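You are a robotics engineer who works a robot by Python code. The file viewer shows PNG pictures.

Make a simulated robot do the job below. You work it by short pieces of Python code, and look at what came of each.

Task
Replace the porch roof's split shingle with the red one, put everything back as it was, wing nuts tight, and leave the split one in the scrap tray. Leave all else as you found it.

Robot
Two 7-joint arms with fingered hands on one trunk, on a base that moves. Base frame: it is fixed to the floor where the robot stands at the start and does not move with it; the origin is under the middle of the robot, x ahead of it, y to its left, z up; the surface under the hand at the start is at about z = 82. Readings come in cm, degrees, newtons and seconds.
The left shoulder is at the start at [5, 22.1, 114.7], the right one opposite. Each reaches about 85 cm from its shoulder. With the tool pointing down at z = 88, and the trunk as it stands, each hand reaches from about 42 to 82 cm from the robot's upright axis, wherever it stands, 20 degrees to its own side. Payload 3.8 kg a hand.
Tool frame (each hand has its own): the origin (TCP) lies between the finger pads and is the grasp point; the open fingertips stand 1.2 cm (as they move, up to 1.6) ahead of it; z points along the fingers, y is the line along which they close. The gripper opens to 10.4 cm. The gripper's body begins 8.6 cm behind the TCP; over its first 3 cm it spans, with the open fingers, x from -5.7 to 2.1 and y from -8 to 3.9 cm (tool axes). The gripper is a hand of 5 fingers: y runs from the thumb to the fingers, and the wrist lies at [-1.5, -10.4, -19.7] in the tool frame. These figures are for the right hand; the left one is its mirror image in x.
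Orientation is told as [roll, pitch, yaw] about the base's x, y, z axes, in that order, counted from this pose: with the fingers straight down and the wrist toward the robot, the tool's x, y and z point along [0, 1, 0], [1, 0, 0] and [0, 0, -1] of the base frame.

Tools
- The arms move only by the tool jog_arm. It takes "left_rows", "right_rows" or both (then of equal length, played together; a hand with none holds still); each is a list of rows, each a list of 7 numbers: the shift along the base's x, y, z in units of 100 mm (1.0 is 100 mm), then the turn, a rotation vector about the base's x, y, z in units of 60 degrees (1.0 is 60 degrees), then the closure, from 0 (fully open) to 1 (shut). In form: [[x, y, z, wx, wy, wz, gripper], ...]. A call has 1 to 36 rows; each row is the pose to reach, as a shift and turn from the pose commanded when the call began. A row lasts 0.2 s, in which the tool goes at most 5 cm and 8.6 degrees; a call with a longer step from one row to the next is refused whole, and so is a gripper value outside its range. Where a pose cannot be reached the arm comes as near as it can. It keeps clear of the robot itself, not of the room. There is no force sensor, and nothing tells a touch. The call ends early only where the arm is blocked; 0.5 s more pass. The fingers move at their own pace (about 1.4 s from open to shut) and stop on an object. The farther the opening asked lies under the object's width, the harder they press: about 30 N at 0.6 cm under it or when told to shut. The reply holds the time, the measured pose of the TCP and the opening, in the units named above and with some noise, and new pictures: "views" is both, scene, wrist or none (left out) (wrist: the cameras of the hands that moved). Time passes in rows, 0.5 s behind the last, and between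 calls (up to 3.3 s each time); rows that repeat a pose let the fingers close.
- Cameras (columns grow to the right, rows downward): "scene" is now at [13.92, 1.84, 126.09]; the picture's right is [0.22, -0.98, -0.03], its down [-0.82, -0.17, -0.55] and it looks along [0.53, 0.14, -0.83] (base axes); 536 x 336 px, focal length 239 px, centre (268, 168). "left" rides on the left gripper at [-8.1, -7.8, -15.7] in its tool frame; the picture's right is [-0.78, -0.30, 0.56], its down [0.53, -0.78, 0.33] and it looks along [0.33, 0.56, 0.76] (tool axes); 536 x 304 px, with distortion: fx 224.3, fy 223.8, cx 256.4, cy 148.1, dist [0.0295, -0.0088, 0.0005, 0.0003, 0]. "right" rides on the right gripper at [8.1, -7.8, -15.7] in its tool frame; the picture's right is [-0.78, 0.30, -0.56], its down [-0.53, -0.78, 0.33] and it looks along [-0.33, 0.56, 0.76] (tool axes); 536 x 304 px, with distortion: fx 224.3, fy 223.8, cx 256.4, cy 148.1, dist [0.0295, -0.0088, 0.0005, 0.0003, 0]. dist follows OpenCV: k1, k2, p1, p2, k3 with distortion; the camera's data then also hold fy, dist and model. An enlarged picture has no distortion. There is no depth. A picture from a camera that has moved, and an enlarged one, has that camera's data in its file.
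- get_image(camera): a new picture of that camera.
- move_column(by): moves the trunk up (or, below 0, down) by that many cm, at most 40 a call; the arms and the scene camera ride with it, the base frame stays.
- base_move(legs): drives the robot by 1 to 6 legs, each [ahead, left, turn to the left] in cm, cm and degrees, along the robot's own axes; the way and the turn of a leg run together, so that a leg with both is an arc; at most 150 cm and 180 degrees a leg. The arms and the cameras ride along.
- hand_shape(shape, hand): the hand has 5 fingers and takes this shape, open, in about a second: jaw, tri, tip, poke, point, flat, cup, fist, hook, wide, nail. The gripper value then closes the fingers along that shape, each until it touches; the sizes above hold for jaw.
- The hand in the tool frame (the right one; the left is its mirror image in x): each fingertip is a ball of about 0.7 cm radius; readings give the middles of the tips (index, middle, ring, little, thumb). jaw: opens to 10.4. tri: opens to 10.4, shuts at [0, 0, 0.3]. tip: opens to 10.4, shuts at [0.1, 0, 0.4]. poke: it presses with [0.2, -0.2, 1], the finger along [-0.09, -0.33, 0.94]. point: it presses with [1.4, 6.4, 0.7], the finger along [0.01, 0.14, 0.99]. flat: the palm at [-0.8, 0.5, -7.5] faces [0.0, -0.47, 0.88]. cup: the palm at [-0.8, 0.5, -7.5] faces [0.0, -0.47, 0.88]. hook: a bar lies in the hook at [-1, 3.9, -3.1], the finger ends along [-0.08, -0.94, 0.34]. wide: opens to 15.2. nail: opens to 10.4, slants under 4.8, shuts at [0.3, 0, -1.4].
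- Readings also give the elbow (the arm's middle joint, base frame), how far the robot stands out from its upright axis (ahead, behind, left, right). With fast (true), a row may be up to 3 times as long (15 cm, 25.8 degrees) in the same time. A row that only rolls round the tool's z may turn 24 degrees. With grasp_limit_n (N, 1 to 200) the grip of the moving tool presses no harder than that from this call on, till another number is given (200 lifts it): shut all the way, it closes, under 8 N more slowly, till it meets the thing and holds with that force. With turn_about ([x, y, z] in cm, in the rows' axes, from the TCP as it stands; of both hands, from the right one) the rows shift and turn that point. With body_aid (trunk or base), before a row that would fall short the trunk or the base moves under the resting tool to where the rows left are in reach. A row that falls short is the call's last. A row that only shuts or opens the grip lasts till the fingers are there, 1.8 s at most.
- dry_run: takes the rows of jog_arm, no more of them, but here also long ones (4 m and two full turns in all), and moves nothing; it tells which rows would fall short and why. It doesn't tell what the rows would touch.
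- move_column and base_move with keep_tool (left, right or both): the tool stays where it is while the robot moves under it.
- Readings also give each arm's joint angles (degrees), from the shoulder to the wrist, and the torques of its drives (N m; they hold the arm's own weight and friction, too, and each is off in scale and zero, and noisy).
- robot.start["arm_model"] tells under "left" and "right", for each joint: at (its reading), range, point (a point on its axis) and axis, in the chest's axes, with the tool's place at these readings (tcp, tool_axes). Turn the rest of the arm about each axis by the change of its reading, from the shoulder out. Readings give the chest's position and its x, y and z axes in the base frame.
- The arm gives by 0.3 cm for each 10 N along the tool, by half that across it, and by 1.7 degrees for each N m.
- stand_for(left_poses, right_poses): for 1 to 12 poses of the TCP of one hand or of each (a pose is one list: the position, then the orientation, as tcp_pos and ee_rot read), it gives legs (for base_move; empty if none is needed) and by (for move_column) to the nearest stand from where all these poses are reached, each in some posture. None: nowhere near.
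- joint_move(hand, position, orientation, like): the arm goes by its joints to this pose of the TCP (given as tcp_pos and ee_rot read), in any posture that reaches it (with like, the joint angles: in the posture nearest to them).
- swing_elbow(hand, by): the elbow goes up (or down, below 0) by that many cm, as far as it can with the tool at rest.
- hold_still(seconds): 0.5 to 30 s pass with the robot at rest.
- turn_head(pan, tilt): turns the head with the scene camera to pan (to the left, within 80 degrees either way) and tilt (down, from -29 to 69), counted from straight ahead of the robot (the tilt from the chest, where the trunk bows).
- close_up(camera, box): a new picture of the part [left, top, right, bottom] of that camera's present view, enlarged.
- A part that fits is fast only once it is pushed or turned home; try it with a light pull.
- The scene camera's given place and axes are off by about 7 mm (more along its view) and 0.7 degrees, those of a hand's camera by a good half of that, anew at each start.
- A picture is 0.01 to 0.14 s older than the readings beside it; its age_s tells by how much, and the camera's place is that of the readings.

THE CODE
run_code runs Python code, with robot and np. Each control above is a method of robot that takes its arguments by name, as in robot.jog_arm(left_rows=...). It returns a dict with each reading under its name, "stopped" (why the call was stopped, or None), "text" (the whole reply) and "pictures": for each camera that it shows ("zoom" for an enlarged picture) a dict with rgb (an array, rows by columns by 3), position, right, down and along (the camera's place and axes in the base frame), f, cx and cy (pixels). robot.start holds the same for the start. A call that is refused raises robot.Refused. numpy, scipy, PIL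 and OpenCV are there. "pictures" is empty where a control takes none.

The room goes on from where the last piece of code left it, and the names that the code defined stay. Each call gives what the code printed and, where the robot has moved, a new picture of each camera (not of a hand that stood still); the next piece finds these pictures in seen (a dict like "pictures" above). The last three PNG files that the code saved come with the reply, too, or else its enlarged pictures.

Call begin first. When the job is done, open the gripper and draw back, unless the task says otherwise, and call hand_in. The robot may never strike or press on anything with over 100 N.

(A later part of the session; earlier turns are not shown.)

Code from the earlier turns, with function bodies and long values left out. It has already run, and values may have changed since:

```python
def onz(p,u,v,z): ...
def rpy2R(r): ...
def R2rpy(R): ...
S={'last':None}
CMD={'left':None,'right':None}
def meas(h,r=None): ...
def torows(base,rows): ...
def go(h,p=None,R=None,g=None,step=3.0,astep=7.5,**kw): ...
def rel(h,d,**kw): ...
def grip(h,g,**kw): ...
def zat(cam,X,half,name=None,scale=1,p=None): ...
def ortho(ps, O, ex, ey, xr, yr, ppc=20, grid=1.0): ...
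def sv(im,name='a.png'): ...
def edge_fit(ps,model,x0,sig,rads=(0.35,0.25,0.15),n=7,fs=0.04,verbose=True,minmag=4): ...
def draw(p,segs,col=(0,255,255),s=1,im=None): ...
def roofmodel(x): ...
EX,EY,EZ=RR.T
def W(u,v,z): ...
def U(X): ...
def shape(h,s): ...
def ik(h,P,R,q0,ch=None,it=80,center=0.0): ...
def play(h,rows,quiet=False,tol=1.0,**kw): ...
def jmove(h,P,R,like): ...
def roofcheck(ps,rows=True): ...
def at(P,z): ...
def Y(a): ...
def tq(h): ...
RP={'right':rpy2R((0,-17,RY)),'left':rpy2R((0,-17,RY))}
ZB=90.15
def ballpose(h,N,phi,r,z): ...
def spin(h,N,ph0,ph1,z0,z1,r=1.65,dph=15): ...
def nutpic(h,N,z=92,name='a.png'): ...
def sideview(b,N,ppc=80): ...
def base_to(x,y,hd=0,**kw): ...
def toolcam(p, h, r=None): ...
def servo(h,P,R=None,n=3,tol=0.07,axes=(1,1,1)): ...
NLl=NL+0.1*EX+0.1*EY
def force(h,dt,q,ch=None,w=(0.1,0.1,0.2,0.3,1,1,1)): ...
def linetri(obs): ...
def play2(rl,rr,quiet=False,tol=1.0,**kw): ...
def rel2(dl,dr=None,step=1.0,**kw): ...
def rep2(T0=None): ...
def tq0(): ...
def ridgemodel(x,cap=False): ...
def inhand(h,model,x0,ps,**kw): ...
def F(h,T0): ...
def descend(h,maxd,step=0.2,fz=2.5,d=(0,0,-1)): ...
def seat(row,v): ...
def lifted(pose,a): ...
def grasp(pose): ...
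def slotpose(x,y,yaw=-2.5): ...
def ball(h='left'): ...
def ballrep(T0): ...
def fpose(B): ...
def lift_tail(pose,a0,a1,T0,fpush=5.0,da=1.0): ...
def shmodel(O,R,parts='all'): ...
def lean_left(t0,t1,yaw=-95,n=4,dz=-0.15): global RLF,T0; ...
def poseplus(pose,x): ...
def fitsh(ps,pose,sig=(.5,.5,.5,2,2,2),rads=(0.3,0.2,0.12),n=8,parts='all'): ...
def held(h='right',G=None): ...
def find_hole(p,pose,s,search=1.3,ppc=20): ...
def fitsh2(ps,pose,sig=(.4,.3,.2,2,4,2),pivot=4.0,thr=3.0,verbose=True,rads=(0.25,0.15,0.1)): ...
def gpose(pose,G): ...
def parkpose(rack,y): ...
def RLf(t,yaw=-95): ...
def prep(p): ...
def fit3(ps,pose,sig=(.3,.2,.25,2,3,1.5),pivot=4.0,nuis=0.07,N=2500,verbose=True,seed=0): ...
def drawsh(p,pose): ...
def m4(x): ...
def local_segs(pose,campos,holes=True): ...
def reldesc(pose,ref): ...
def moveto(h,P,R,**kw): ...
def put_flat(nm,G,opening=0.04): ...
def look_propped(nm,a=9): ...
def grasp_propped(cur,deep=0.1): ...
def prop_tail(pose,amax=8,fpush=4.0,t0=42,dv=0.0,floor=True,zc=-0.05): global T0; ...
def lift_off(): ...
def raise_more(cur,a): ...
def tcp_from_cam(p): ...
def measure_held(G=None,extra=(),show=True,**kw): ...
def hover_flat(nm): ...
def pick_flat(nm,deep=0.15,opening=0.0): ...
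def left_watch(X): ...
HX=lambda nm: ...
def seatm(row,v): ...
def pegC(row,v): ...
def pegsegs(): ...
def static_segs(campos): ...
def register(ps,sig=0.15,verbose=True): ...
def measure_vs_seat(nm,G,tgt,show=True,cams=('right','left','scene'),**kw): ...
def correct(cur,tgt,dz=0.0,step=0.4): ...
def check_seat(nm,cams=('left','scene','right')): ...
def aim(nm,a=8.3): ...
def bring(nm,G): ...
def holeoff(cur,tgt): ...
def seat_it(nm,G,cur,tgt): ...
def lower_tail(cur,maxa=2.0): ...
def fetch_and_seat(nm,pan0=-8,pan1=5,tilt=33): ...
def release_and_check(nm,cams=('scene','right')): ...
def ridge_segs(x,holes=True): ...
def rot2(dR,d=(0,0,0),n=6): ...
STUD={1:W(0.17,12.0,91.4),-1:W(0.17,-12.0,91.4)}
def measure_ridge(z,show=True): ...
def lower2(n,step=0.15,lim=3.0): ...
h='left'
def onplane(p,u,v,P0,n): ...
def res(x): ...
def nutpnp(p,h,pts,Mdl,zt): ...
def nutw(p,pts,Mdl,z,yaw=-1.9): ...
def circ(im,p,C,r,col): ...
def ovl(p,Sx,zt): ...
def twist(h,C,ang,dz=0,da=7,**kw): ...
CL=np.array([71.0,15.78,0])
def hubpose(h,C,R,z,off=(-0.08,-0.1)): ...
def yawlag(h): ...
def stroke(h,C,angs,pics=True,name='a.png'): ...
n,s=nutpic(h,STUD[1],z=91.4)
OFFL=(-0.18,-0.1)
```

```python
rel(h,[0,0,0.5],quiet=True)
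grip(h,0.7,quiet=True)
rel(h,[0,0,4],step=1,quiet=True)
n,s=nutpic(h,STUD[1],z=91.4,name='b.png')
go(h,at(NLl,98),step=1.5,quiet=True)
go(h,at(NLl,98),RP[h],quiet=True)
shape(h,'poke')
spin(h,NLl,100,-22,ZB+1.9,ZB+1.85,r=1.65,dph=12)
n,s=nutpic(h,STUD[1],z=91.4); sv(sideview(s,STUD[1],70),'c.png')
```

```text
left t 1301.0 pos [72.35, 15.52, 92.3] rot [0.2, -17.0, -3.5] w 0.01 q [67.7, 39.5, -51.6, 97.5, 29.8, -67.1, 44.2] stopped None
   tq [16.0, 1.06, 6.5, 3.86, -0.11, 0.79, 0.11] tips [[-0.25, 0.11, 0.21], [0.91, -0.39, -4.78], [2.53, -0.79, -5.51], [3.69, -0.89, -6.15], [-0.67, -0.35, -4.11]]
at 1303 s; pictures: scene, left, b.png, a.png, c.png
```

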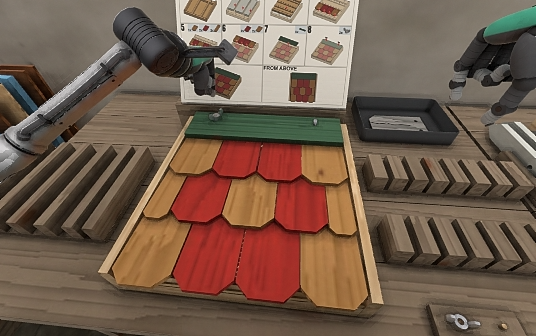

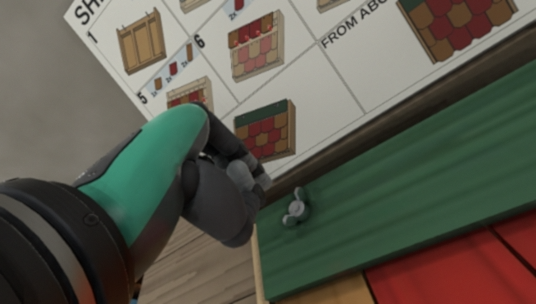

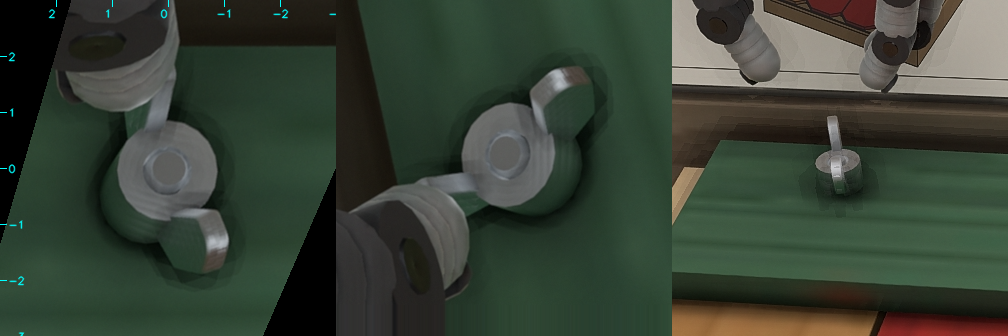

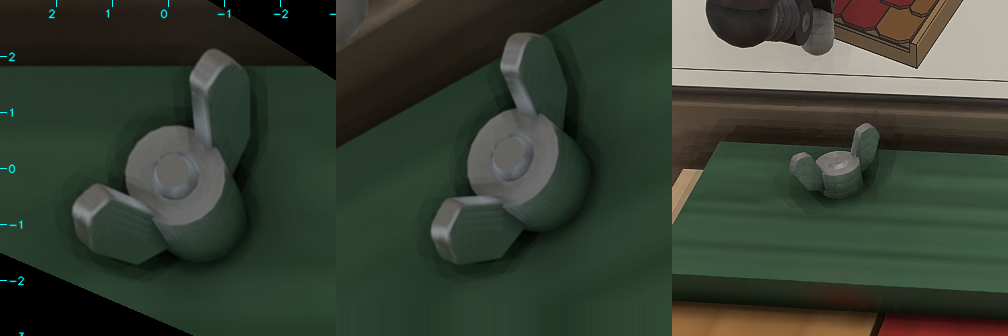

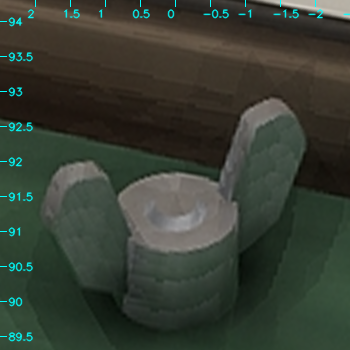

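```python
go(h,at(NLl,98),Y(0),quiet=True)
shape(h,'tri')
OFFL=(-0.15,-0.1)
go(h,hubpose(h,CL,Y(38),95,OFFL),Y(38),0.7,quiet=True)
go(h,hubpose(h,CL,Y(38),91.35,OFFL),step=0.8)
grip(h,1.0,grasp_limit_n=25)
stroke(h,CL,[0,-10,-10,-10,-10,-10,-10,-10])
```

```text
left t 1308.1 pos [70.97, 16.04, 91.43] rot [0.4, -0.1, 37.8] w 2.95 q [78.6, 23.5, -56.4, 79.3, 26.5, -101.1, 73.4] stopped None
left t 1309.4 pos [71.0, 16.08, 91.46] rot [0.4, -0.3, 37.9] w 0.67 q [78.6, 23.5, -56.4, 79.2, 26.5, -101.1, 73.3] stopped None
yaw 38.0 lag [ 0.5  0.  -0.1] dp [0.01 0.12 0.11] tq [-0.33, 0.41, 0.1] tips [[-0.98, 1.0, 0.5], [0.87, 0.69, 0.44], [-0.02, -1.45, 0.3]]
yaw 28.0 lag [ 0.1 -0.3 -0. ] dp [-0.03  0.13  0.12] tq [-0.21, 0.84, 0.09] tips [[-0.95, 0.92, 0.54], [0.86, 0.36, 0.22], [0.07, -1.48, 0.21]]
yaw 18.0 lag [ 0.4 -0.4 -0.1] dp [-0.08  0.09  0.1 ] tq [-0.37, 1.0, 0.19] tips [[-1.39, 0.53, 0.43], [0.94, 0.46, 0.36], [0.22, -1.27, 0.19]]
yaw 8.0 lag [ 0.  -0.1 -0.2] dp [-0.11  0.09  0.09] tq [-1.02, 1.14, 0.12] tips [[-0.96, 0.89, 0.47], [1.1, 0.31, 0.25], [-0.07, -1.25, 0.27]]
yaw -2.0 lag [-0.1 -0.5  0.3] dp [-0.13  0.03  0.08] tq [0.05, 0.86, 0.16] tips [[-1.16, 0.93, 0.49], [0.86, 0.27, 0.21], [-0.29, -1.27, 0.13]]
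yaw -12.0 lag [ 0.1 -0.4  0. ] dp [-0.1   0.03  0.07] tq [0.34, 1.04, 0.09] tips [[-1.01, 0.93, 0.49], [1.03, 0.16, 0.23], [-0.14, -1.22, 0.19]]
yaw -22.0 lag [ 0.1 -0.4  0.1] dp [-0.01 -0.01  0.01] tq [0.4, 1.23, 0.11] tips [[-0.9, 1.04, 0.47], [1.03, 0.16, 0.23], [-0.14, -1.22, 0.19]]
yaw -32.0 lag [ 0.2 -0.4  0. ] dp [-0.09  0.26  0.06] tq [0.78, 1.21, 0.16] tips [[-0.9, 1.04, 0.47], [0.88, 0.16, 0.26], [-0.24, -1.28, 0.24]]
at 1315 s; pictures: scene, left, a.png
```

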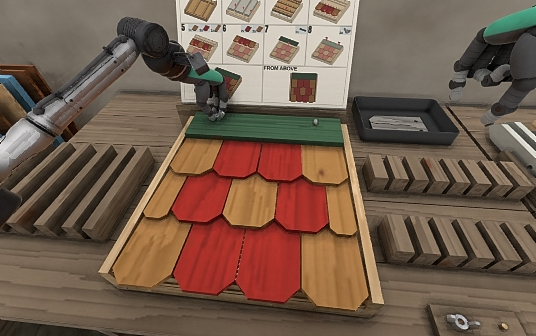

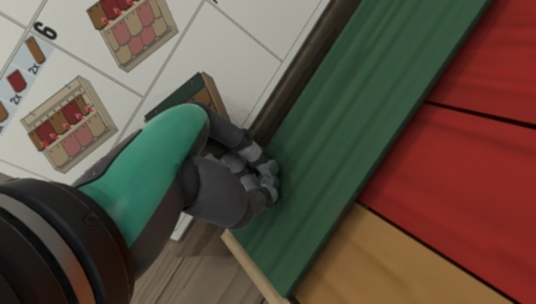

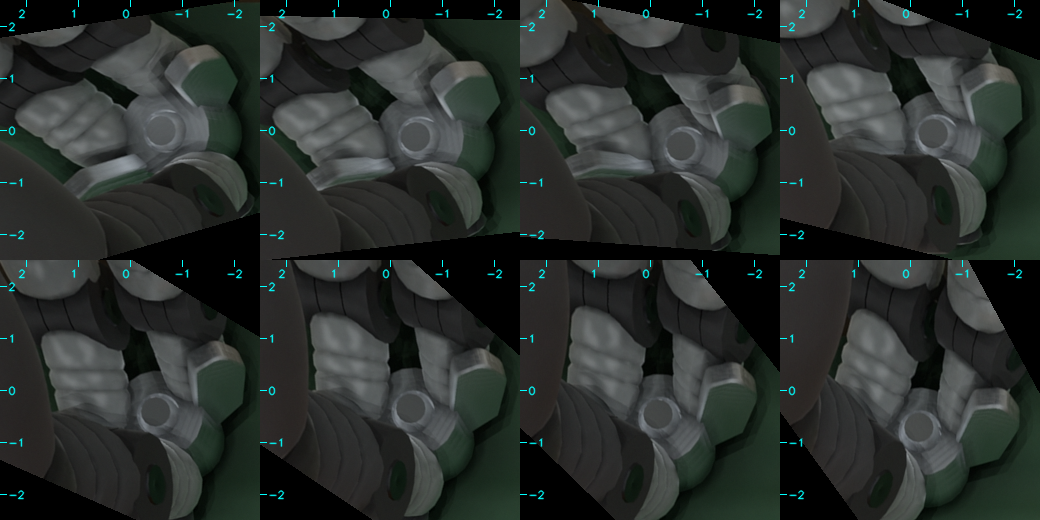

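```python
def stroke2(h,C,angs):
    ims=[];im2=[]
    for a_ in angs:
        if a_: twist(h,C,a_,da=5,quiet=True)
        r=S['last']; print('yaw',R2rpy(CMD[h][1])[2].round(1),'lag',yawlag(h).round(1),'dp',(meas(h)[0]-CMD[h][0]).round(2),'tq',r[h+'_joint torques'][4:],'tips',[r[h+'_fingertips'][i] for i in (0,1,4)])
        n=zat(h,at(C,91.6),3); ims.append(ortho(n,at(C,92.2),EX,EY,(-2.5,2.5),(-2.5,2.5),ppc=52))
        s=zat('scene',at(C,91.6),3); im2.append(sideview(s,at(C,0),52))
    sv(np.vstack([np.hstack(ims),np.hstack(im2)]),'a.png')
stroke2(h,CL,[0,-10,-10,-10])
```

```text
yaw -32.0 lag [ 0.2 -0.4  0. ] dp [-0.09  0.26  0.06] tq [0.78, 1.21, 0.16] tips [[-0.9, 1.04, 0.47], [0.88, 0.16, 0.26], [-0.24, -1.28, 0.24]]
yaw -42.0 lag [ 0.2 -0.4 -0.1] dp [-0.05  0.27  0.06] tq [1.41, 0.74, 0.14] tips [[-0.9, 1.04, 0.47], [0.94, 0.07, 0.23], [-0.23, -1.21, 0.23]]
yaw -52.0 lag [ 0.1 -0.4  0.2] dp [0.11 0.13 0.12] tq [1.44, 0.55, 0.18] tips [[-0.9, 1.04, 0.47], [0.94, 0.07, 0.23], [-0.22, -1.36, 0.22]]
yaw -62.0 lag [-0.2 -0.7  0.2] dp [0.13 0.11 0.12] tq [1.63, 0.58, 0.15] tips [[-0.9, 1.04, 0.47], [1.04, 0.04, 0.15], [-0.22, -1.36, 0.22]]
at 1318 s; pictures: scene, left, a.png
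```

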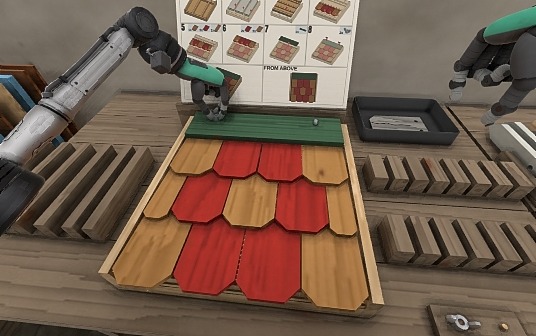

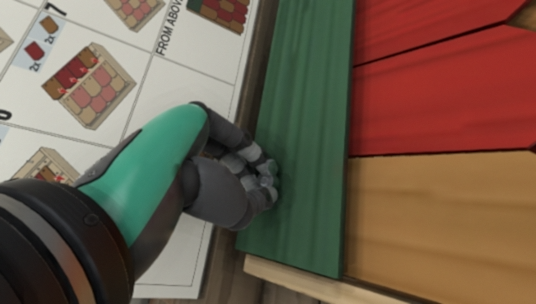

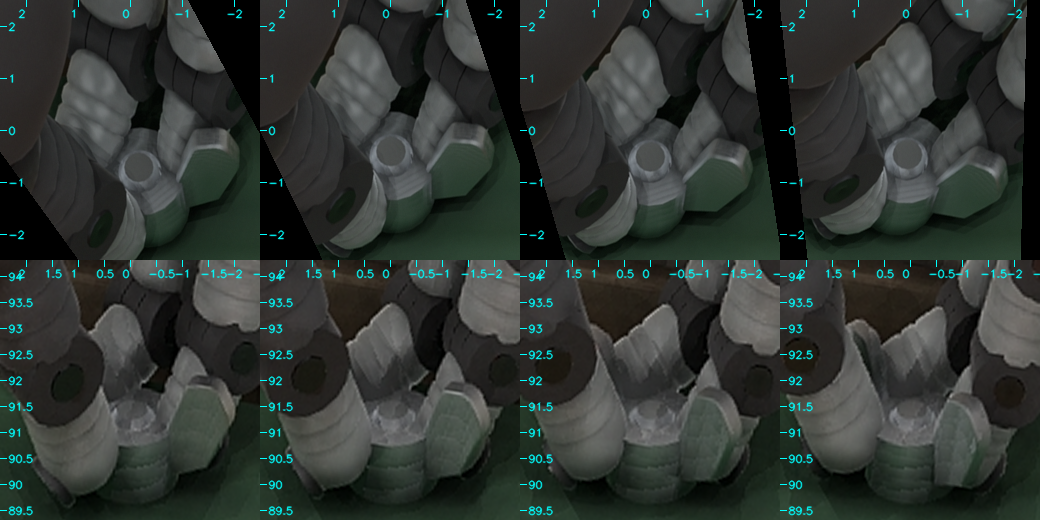

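```python
stroke2(h,CL,[-8,-8,-8])
import shutil; shutil.copy('a.png','d.png')
grip(h,0.7,quiet=True)
rel(h,[0,0,4],step=1,quiet=True)
n,s=nutpic(h,STUD[1],z=91.4,name='b.png'); sv(sideview(s,STUD[1],110),'c.png')
```

```text
yaw -70.0 lag [-0.5 -0.8  0.1] dp [0.09 0.12 0.16] tq [1.78, 0.4, 0.15] tips [[-1.01, 1.07, 0.5], [0.89, 0.21, 0.35], [-0.11, -1.27, 0.24]]
yaw -78.0 lag [-0.5 -0.7  0.2] dp [0.31 0.08 0.04] tq [1.65, -0.33, 0.07] tips [[-0.96, 0.89, 0.29], [0.89, 0.14, 0.23], [0.44, -1.05, 0.24]]
yaw -86.0 lag [-0.7 -0.6  0.5] dp [0.36 0.13 0.03] tq [1.82, -0.99, 0.18] tips [[-0.84, 1.0, 0.49], [0.89, 0.14, 0.23], [0.3, -1.07, 0.14]]
at 1323 s; pictures: scene, left, d.png, b.png, c.png
```

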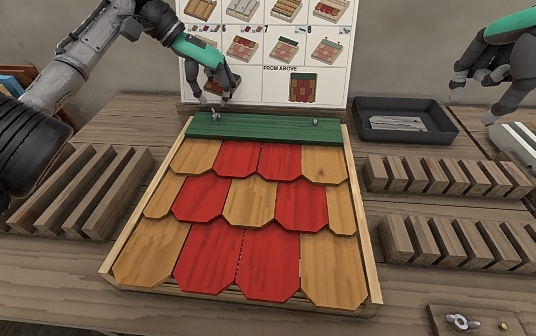

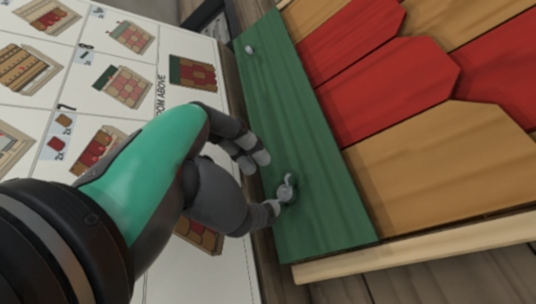

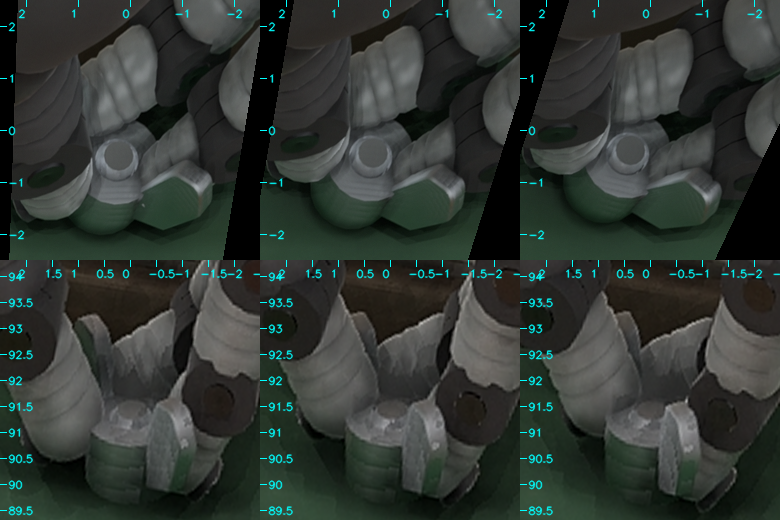

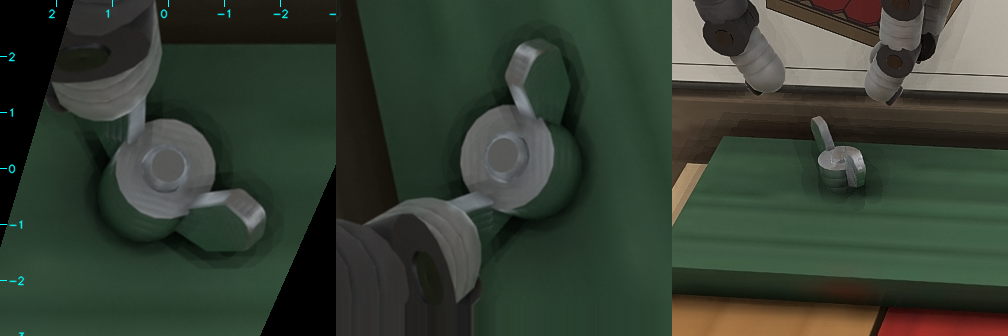

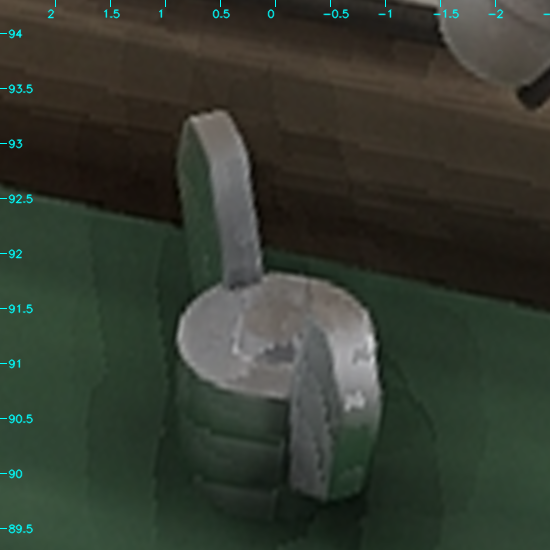

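```python
P,R=CMD[h]
rows=[(hubpose(h,CL,Y(y),91.4,OFFL),Y(y),0.7) for y in (-86,-92,-98,-104,-110,-116,-122,-128)]
r=robot.dry_run(left_rows=torows(CMD[h],rows)); print(r['text'])
print(S['last']['text'])
print([ (j['range']) for j in robot.start['arm_model']['left']['joints']] if 'joints' in robot.start['arm_model']['left'] else robot.start['arm_model']['left'])
```

```text
left hand would fall short: row 4, 5, 6, 7, 8 (row 4: the arm is stretched; short by 0.1 cm and 7.0 degrees; no clear posture reaches the last pose from here; it does with the base 10.0 cm ahead and 0.0 to the left; it does with the tool turned by [4.0, -30.0, 0.0] degrees about the base axes; with body_aid the robot looks for a place from which the rows are in reach)
left fingertips at the last pose, as now bent (base frame): [[68.9, 14.4, 91.1], [70.2, 13.3, 91.1], [73.4, 14.7, 97.1], [74.4, 14.0, 97.7], [72.5, 17.5, 91.2]]
time: 1322.9
left_tcp_pos: [71.18, 15.64, 95.3]
left_ee_rot: [0.3, -0.2, -86.0]
left_grip_width: 3.08
left_shape: tri
left_fingertips: [[-0.9, 2.32, 0.36], [0.8, 2.34, 0.38], [2.45, -0.67, -5.64], [3.77, -0.76, -6.12], [0.02, -2.34, 0.29]]
left_joint angles: [90.7, 18.8, -45.2, 37.8, 86.3, -94.4, -70.0]
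left_joint torques: [20.03, 1.64, 3.78, 4.36, 0.73, 0.25, 0.06]
left_elbow: [39.35, 29.43, 107.95]
right_tcp_pos: [52.13, -26.04, 106.11]
right_ee_rot: [-0.1, 0.1, 10.1]
right_grip_width: 4.7
right_shape: tip
right_fingertips: [[-0.01, 3.05, 0.39], [-0.92, -0.41, -4.72], [-2.51, -0.7, -5.51], [-3.67, -0.71, -6.21], [-0.04, -3.17, 0.33]]
right_joint angles: [95.3, 75.9, -56.1, 123.1, 82.6, -85.2, 35.9]
right_joint torques: [11.37, 0.98, 4.9, -1.84, -0.49, 0.59, 0.03]
right_elbow: [21.11, -50.03, 111.51]
left joints allow a turn about the tool's z of: [10.0, -180.0]
trunk travel left (down, up): [-19.0, 26.6]
robot x, y, heading: [4.85, -0.38, -0.1]
stands out: [72.3, 35.4, 36.7, 57.1]
chest position: [7.5, -0.14, 111.62]
chest axes: [[0.9827, -0.0016, -0.1852], [0.0016, 1.0, 0.0002], [0.1852, -0.0005, 0.9827]]
head pan, tilt: [3.1, 34.9]
{'at': [31.02, 54.43, 1.49, 121.39, 53.08, -95.97, 24.41], 'range': [[-66.0, 170.0], [-23.0, 147.0], [-147.0, 147.0], [2.0, 144.0], [-164.0, 164.0], [-115.0, 115.0], [-172.0, 172.0]], 'point': [[3.97, 15.2, 0.02], [3.97, 22.1, 0.02], [6.6, 29.23, -4.34], [15.23, 45.9, -12.95], [23.23, 43.67, -5.88], [35.84, 34.51, 10.06], [39.74, 34.51, 6.18]], 'axis': [[0.0, -1.0, 0.0], [0.8569, 0.0, 0.5155], [-0.2999, -0.8134, 0.4984], [0.4415, -0.5815, -0.6833], [-0.5657, 0.4107, -0.715], [-0.2915, -0.9108, -0.2925], [-0.7083, 0.0, 0.7059]], 'slides': [False, False, False, False, False, False, False], 'tcp': [48.96, 33.01, -7.99], 'tool_axes': [[-0.0002, 1.0, -0.0002], [0.99, 0.0002, 0.1408], [0.1408, -0.0002, -0.99]]}
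at 1323 s; pictures: scene
```

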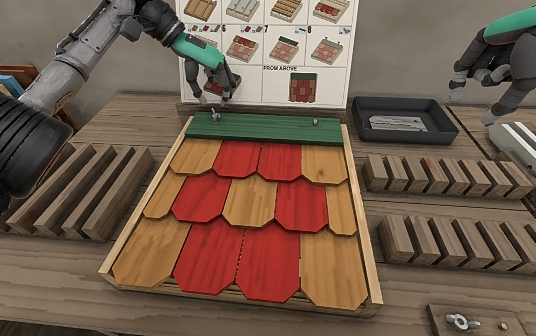

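```python
go(h,hubpose(h,CL,Y(-66),95,OFFL),Y(-66),0.7,quiet=True)
go(h,hubpose(h,CL,Y(-66),91.35,OFFL),step=0.8)
grip(h,1.0,grasp_limit_n=32)
stroke2(h,CL,[0,-12,-10,-9])
```

```text
left t 1325.4 pos [71.15, 15.79, 91.36] rot [0.3, 0.0, -66.4] w 3.08 q [80.2, 28.3, -47.0, 59.0, 83.0, -80.5, -45.8] stopped None
left t 1326.7 pos [71.14, 15.77, 91.36] rot [0.3, 0.0, -66.4] w 0.88 q [80.2, 28.3, -47.0, 59.0, 83.0, -80.6, -45.8] stopped None
yaw -66.0 lag [ 0.1 -0.3 -0.4] dp [-0.04  0.02  0.01] tq [0.62, 0.69, 0.06] tips [[-0.96, 1.01, 0.47], [0.89, 0.76, 0.32], [0.09, -1.36, 0.24]]
yaw -78.0 lag [-0.3 -0.3  0. ] dp [-0.04  0.1   0.02] tq [1.1, 0.12, 0.1] tips [[-0.5, 1.22, 0.38], [0.89, 0.76, 0.32], [-0.08, -1.18, 0.28]]
yaw -88.0 lag [-0.4 -0.6  0.3] dp [0.37 0.23 0.13] tq [2.02, -1.33, 0.3] tips [[-1.03, 1.24, 0.47], [0.92, 0.07, -0.03], [-0.36, -1.19, 0.25]]
yaw -97.0 lag [-0.1 -0.5  0.8] dp [0.26 0.17 0.19] tq [0.92, -2.87, 0.33] tips [[-1.02, 0.97, 0.51], [1.04, -0.04, 0.17], [0.29, -0.99, 0.14]]
at 1330 s; pictures: scene, left, a.png
```

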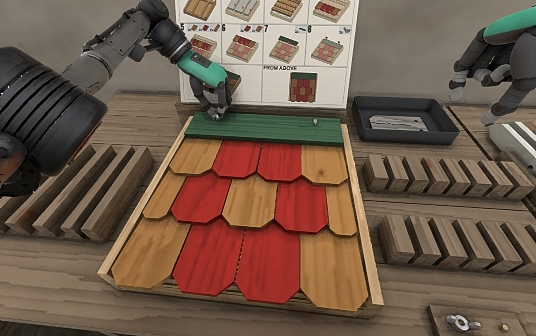

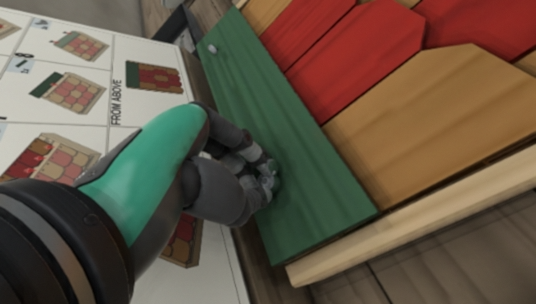

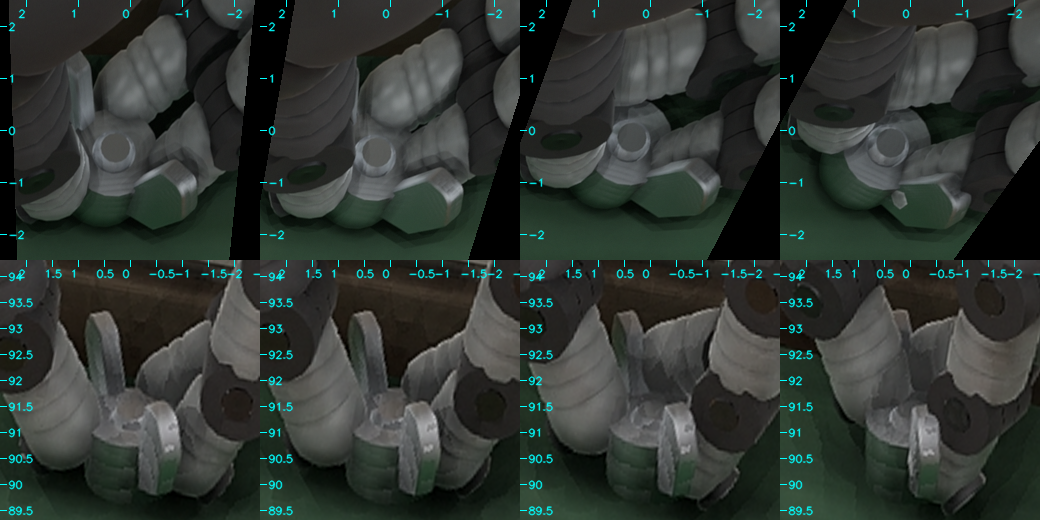

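```python
twist(h,CL,14,da=5,quiet=True)
grip(h,0.7,quiet=True)
rel(h,[0,0,4.5],step=1,quiet=True)
n,s=nutpic(h,STUD[1],z=91.4,name='b.png'); sv(sideview(s,STUD[1],110),'c.png')
go(h,at(CL,99),step=1.5,quiet=True)
go(h,at(CL,100),Y(-3.5),quiet=True)
go(h,np.array([60,30,106.]),Y(-3.5))
```

```text
left t 1340.1 pos [59.92, 30.01, 106.04] rot [0.1, -0.2, -3.6] w 3.15 q [79.1, 62.3, -38.0, 106.1, 68.3, -92.1, 28.6] stopped None
at 1340 s; pictures: scene, left, b.png, c.png
```

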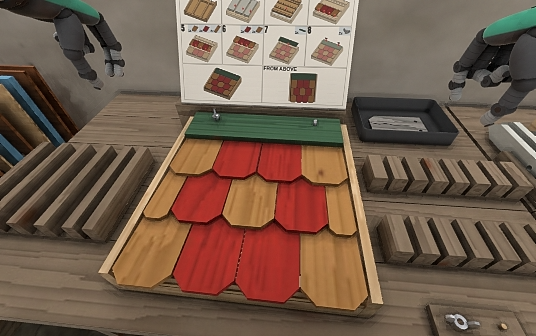

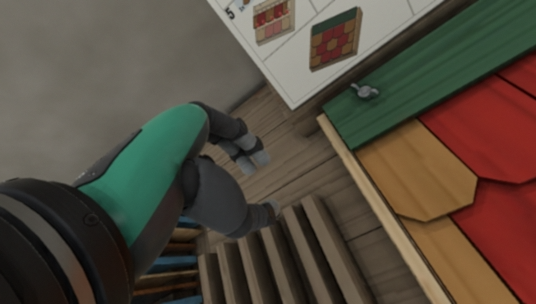

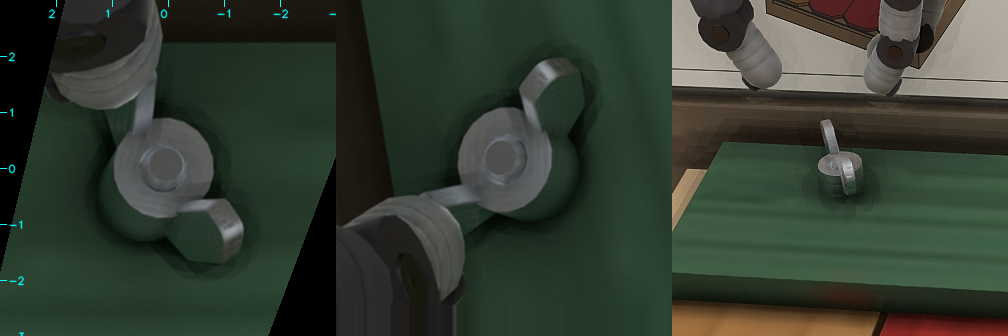

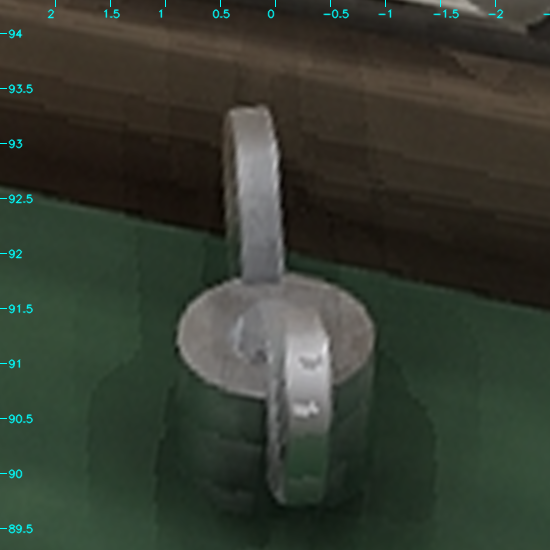

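```python
h='right'
r=base_to(-15,0)
shape(h,'tri')
print(CMD[h][0])
go(h,np.array([31.1,-25.85,100]),Y(0),0.7)
go(h,np.array([31.1,-25.85,89]),Y(0),0.7,step=2)
b=zat('right',[31.1,-25.85,84.2],3,'b.png',scale=2); a=zat('scene',[31.1,-25.85,85],4,'a.png',scale=2)
```

```text
base [-15.07, 0.37, -0.0] None 
[ 32.15 -25.4  106.26]
right t 1344.8 pos [31.18, -25.91, 99.77] rot [-0.1, 0.1, 0.1] w 3.1 q [88.2, 81.2, -59.8, 131.7, 72.4, -80.6, 49.8] stopped None
right t 1346.4 pos [31.16, -25.88, 88.92] rot [-0.1, 0.1, 0.1] w 3.09 q [75.0, 83.8, -68.1, 134.1, 55.7, -66.5, 56.0] stopped None
at 1346 s; pictures: scene, right, left, b.png, a.png
```

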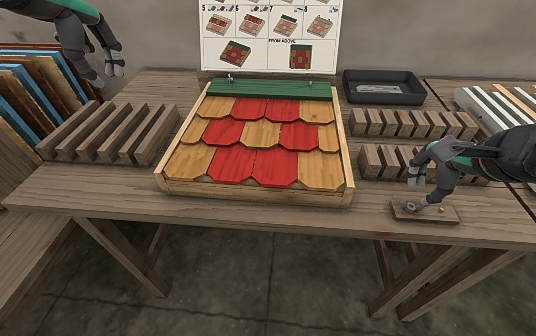

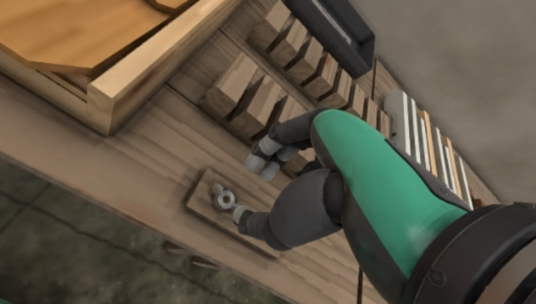

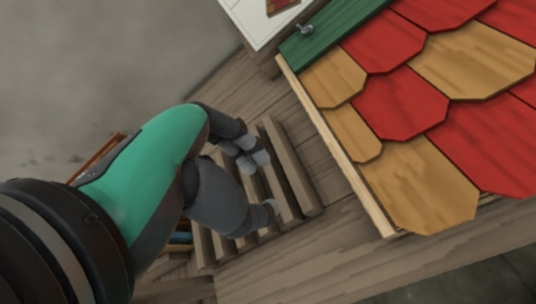

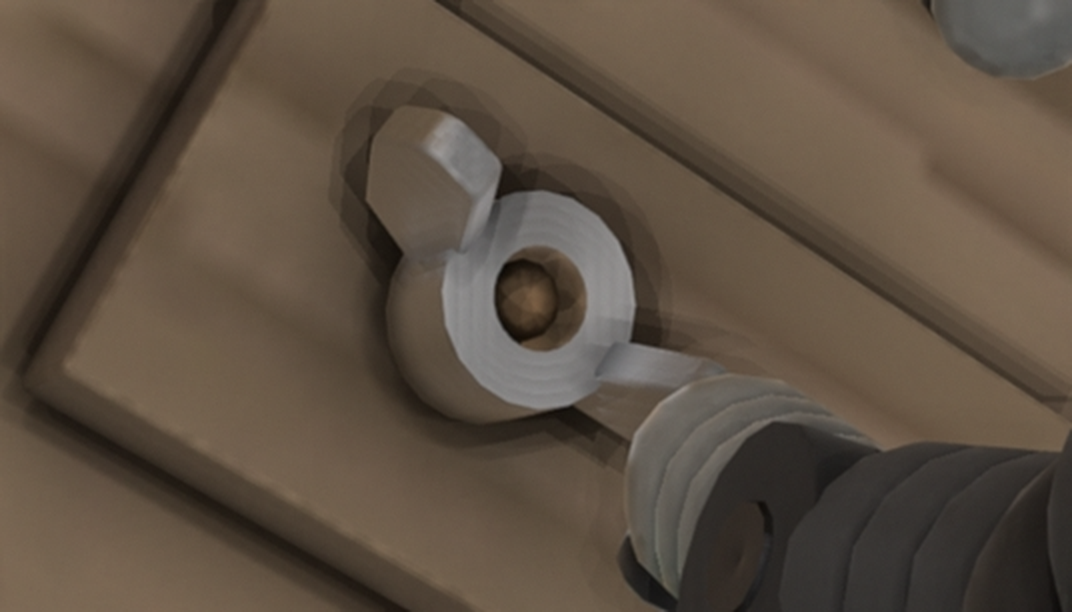

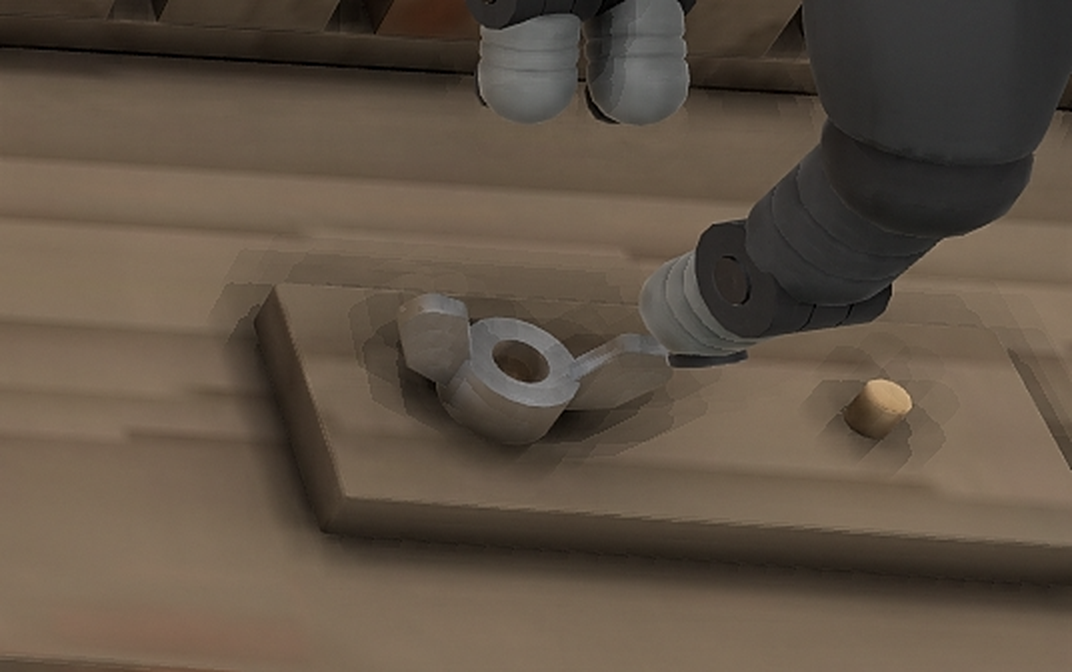

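```python
for z in (84.2,84.3,84.4):
    print(z,onz(b,541,298,z),onz(a,520,361,z))
    A1=onz(a,427,301,z+1);A2=onz(a,645,343,z+1); d=A1-A2; print('  ',(A1+A2)/2,np.linalg.norm(d),np.degrees(np.arctan2(-d[0],d[1])))
    A1=onz(b,462,160,z+1);A2=onz(b,700,368,z+1); d=A1-A2; print('  ',(A1+A2)/2,np.linalg.norm(d),np.degrees(np.arctan2(-d[0],d[1])))
```

```text
84.2 [ 31.19 -25.89  84.2 ] [ 31.09 -25.88  84.2 ]
   [ 31.15 -25.73  85.2 ] 3.3024384323543607 -12.673258770798324
   [ 31.23 -25.72  85.2 ] 2.6850560810398787 -11.380823231440683
84.3 [ 31.16 -25.85  84.3 ] [ 31.02 -25.81  84.3 ]
   [ 31.07 -25.66  85.3 ] 3.2938585775452336 -12.673258770798386
   [ 31.2  -25.67  85.3 ] 2.671313852751445 -11.380823231440594
84.4 [ 31.12 -25.81  84.4 ] [ 30.94 -25.74  84.4 ]
   [ 31.   -25.59  85.4 ] 3.285278722736112 -12.673258770798302
   [ 31.16 -25.63  85.4 ] 2.657571624463012 -11.380823231440582
at 1346 s; pictures: none, as the robot has not moved
```

```python
RG=rpy2R((0,-4,-10))
P0=np.array([31.2,-25.86,0])
r=robot.dry_run(right_rows=torows(CMD[h],[(at(P0,88),RG,0.74),(at(P0,84.2),RG,0.74)])); print(r['text'])
go(h,at(P0,88),RG,0.74)
go(h,at(P0,85.4),step=1)
b=zat('right',[31.1,-25.85,84.2],3,'b.png',scale=2); a=zat('scene',[31.1,-25.85,85],4,'a.png',scale=2)
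```

```text
every row is in reach
right fingertips at the last pose, as now bent (base frame): [[33.6, -25.5, 83.8], [33.4, -27.3, 83.9], [29.8, -28.2, 89.5], [29.5, -29.3, 90.1], [29.1, -25.6, 83.6]]
right t 1347.2 pos [31.25, -25.91, 87.98] rot [0.1, -3.8, -10.0] w 2.72 q [72.5, 82.0, -69.4, 137.0, 43.8, -71.8, 71.5] stopped None
right t 1348.2 pos [31.22, -25.95, 85.09] rot [0.1, -3.7, -9.9] w 2.72 q [69.3, 81.3, -71.5, 136.0, 38.9, -69.3, 73.5] stopped None
at 1348 s; pictures: scene, right, b.png, a.png
```

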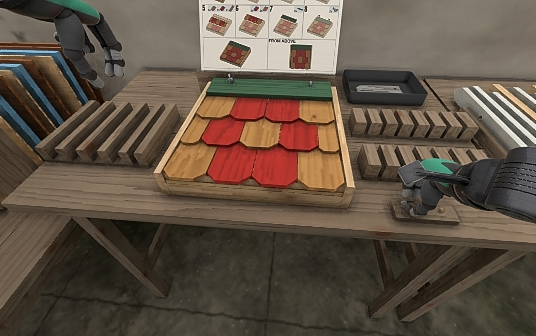

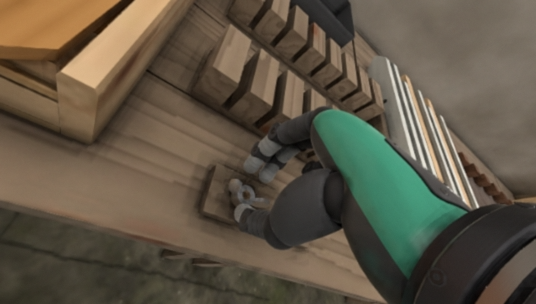

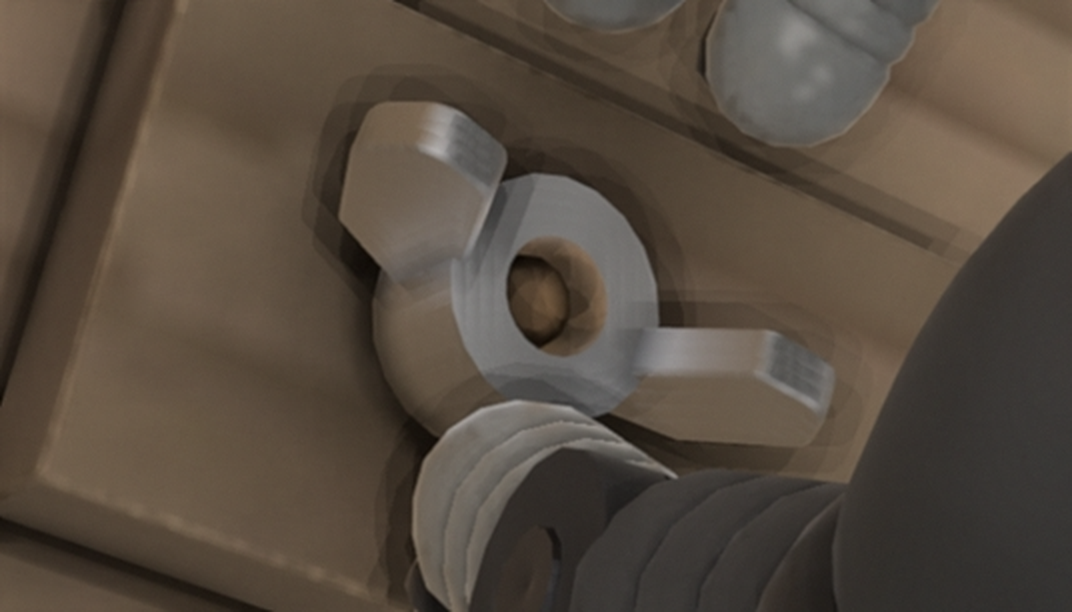

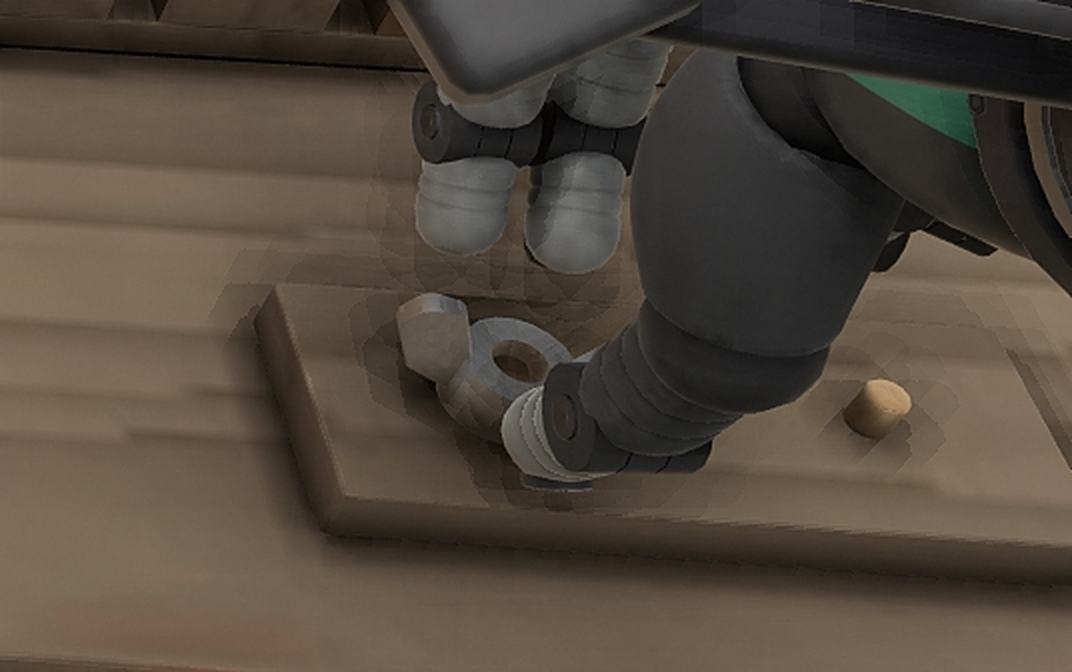

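```python
Hh=onz(b,556,296,84.2); P,R=meas(h); print(Hh,(Hh-P)@R)
d=Hh-P-R@np.array([0.05,-0.05,0]); d[2]=0; print(d)
rel(h,[d[0]*0.7,d[1]*0.7,-0.6])
descend(h,0.7,step=0.1,fz=2.5)
b1=zat('right',meas(h)[0],2,'a.png',scale=2)
grip(h,1.0,grasp_limit_n=5); print(S['last']['right_fingertips'])
S['last']=robot.hold_still(seconds=1.5); print(S['last']['right_fingertips'])
b2=zat('right',meas(h)[0],2,'b.png',scale=2); zg=meas(h)[0][2]
```

```text
[ 31.25 -25.99  84.2 ] [-0.04 -0.02  0.89]
[ 0.07 -0.1   0.  ]
right t 1348.8 pos [31.34, -26.17, 84.67] rot [0.0, -3.8, -9.9] w 2.72 q [68.6, 81.3, -71.9, 135.7, 37.9, -68.7, 73.9] stopped None
descend [(84.57, 1.5), (84.57, 1.5), (84.55, 5.2)]
right t 1351.5 pos [31.41, -26.07, 84.44] rot [0.1, -3.7, -9.9] w 0.96 q [68.4, 81.1, -72.0, 135.5, 37.8, -68.4, 73.9] stopped None
[[0.97, 1.03, 0.36], [-0.86, 0.77, 0.43], [-2.47, -0.73, -5.87], [-3.55, -0.74, -6.41], [-0.01, -1.67, 0.32]]
[[0.76, 1.03, 0.36], [-0.86, 0.77, 0.43], [-2.48, -0.57, -6.26], [-3.73, -0.61, -6.93], [-0.01, -1.67, 0.32]]
at 1353 s; pictures: scene, right, a.png, b.png
```

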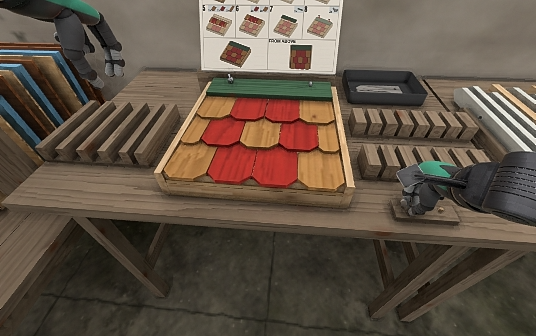

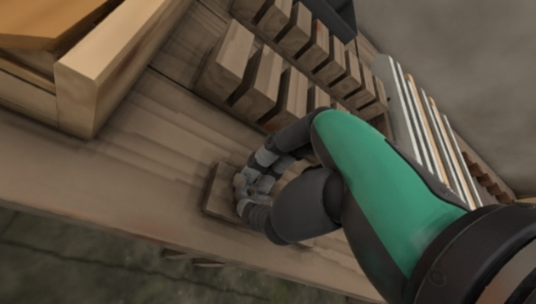

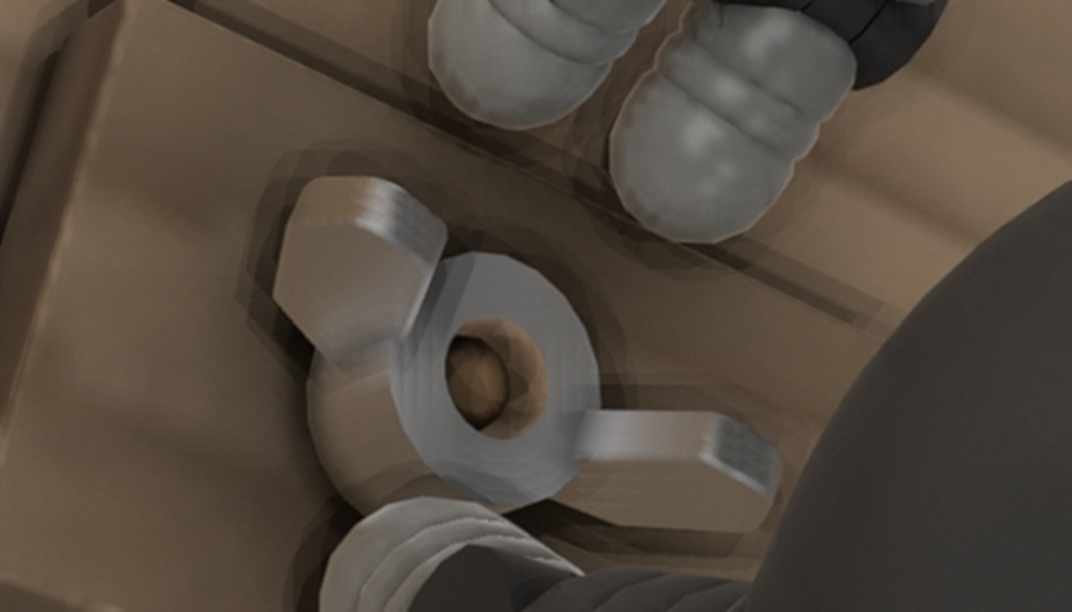

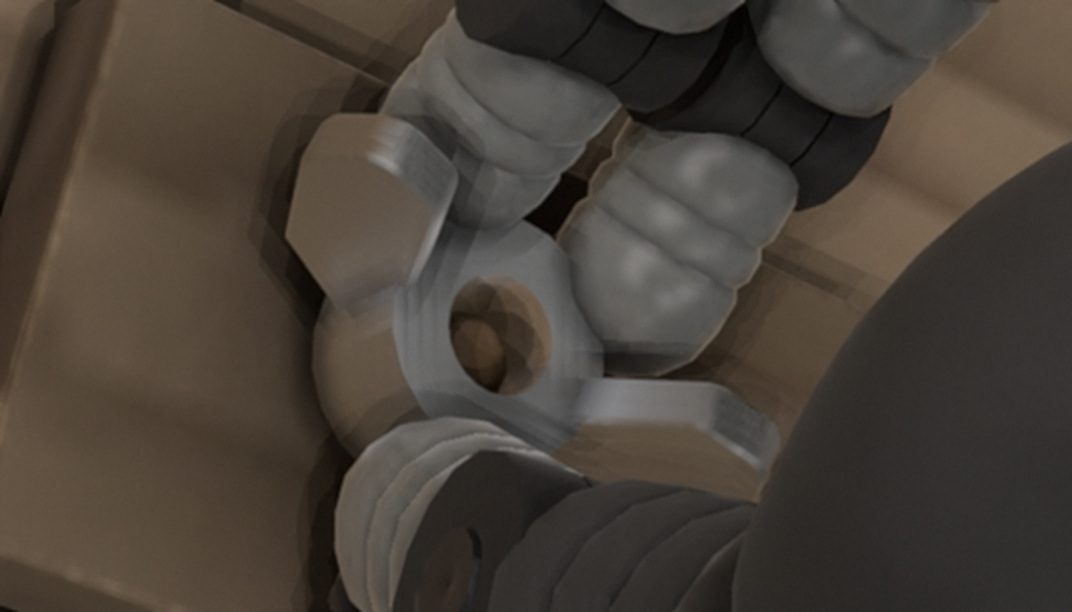

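```python
T0=tq0()
rel(h,[0,0,0.6],step=0.3); print(F(h,T0))
rel(h,[0,0,1.4],step=0.5); print(F(h,T0))
S['last']=robot.hold_still(seconds=1.0); print(S['last']['right_fingertips'])
b3=zat('right',meas(h)[0],2,'b.png',scale=2); a=zat('scene',[31.1,-25.85,85],4,'a.png',scale=2)
```

```text
right t 1353.8 pos [31.33, -25.91, 84.99] rot [0.2, -3.7, -9.9] w 0.9 q [68.8, 81.3, -71.5, 135.9, 38.4, -69.0, 73.7] stopped None
[ 0.99 -0.28 -3.32]
right t 1354.8 pos [31.34, -25.99, 86.3] rot [0.1, -3.8, -9.9] w 0.83 q [70.1, 81.8, -70.0, 136.4, 41.0, -70.3, 72.5] stopped None
[ 1.83 -0.32 -3.33]
[[0.87, 1.03, 0.39], [-0.86, 0.77, 0.43], [-2.49, -0.5, -6.18], [-3.56, -0.57, -6.75], [-0.1, -1.66, 0.33]]
at 1356 s; pictures: scene, right, b.png, a.png
```

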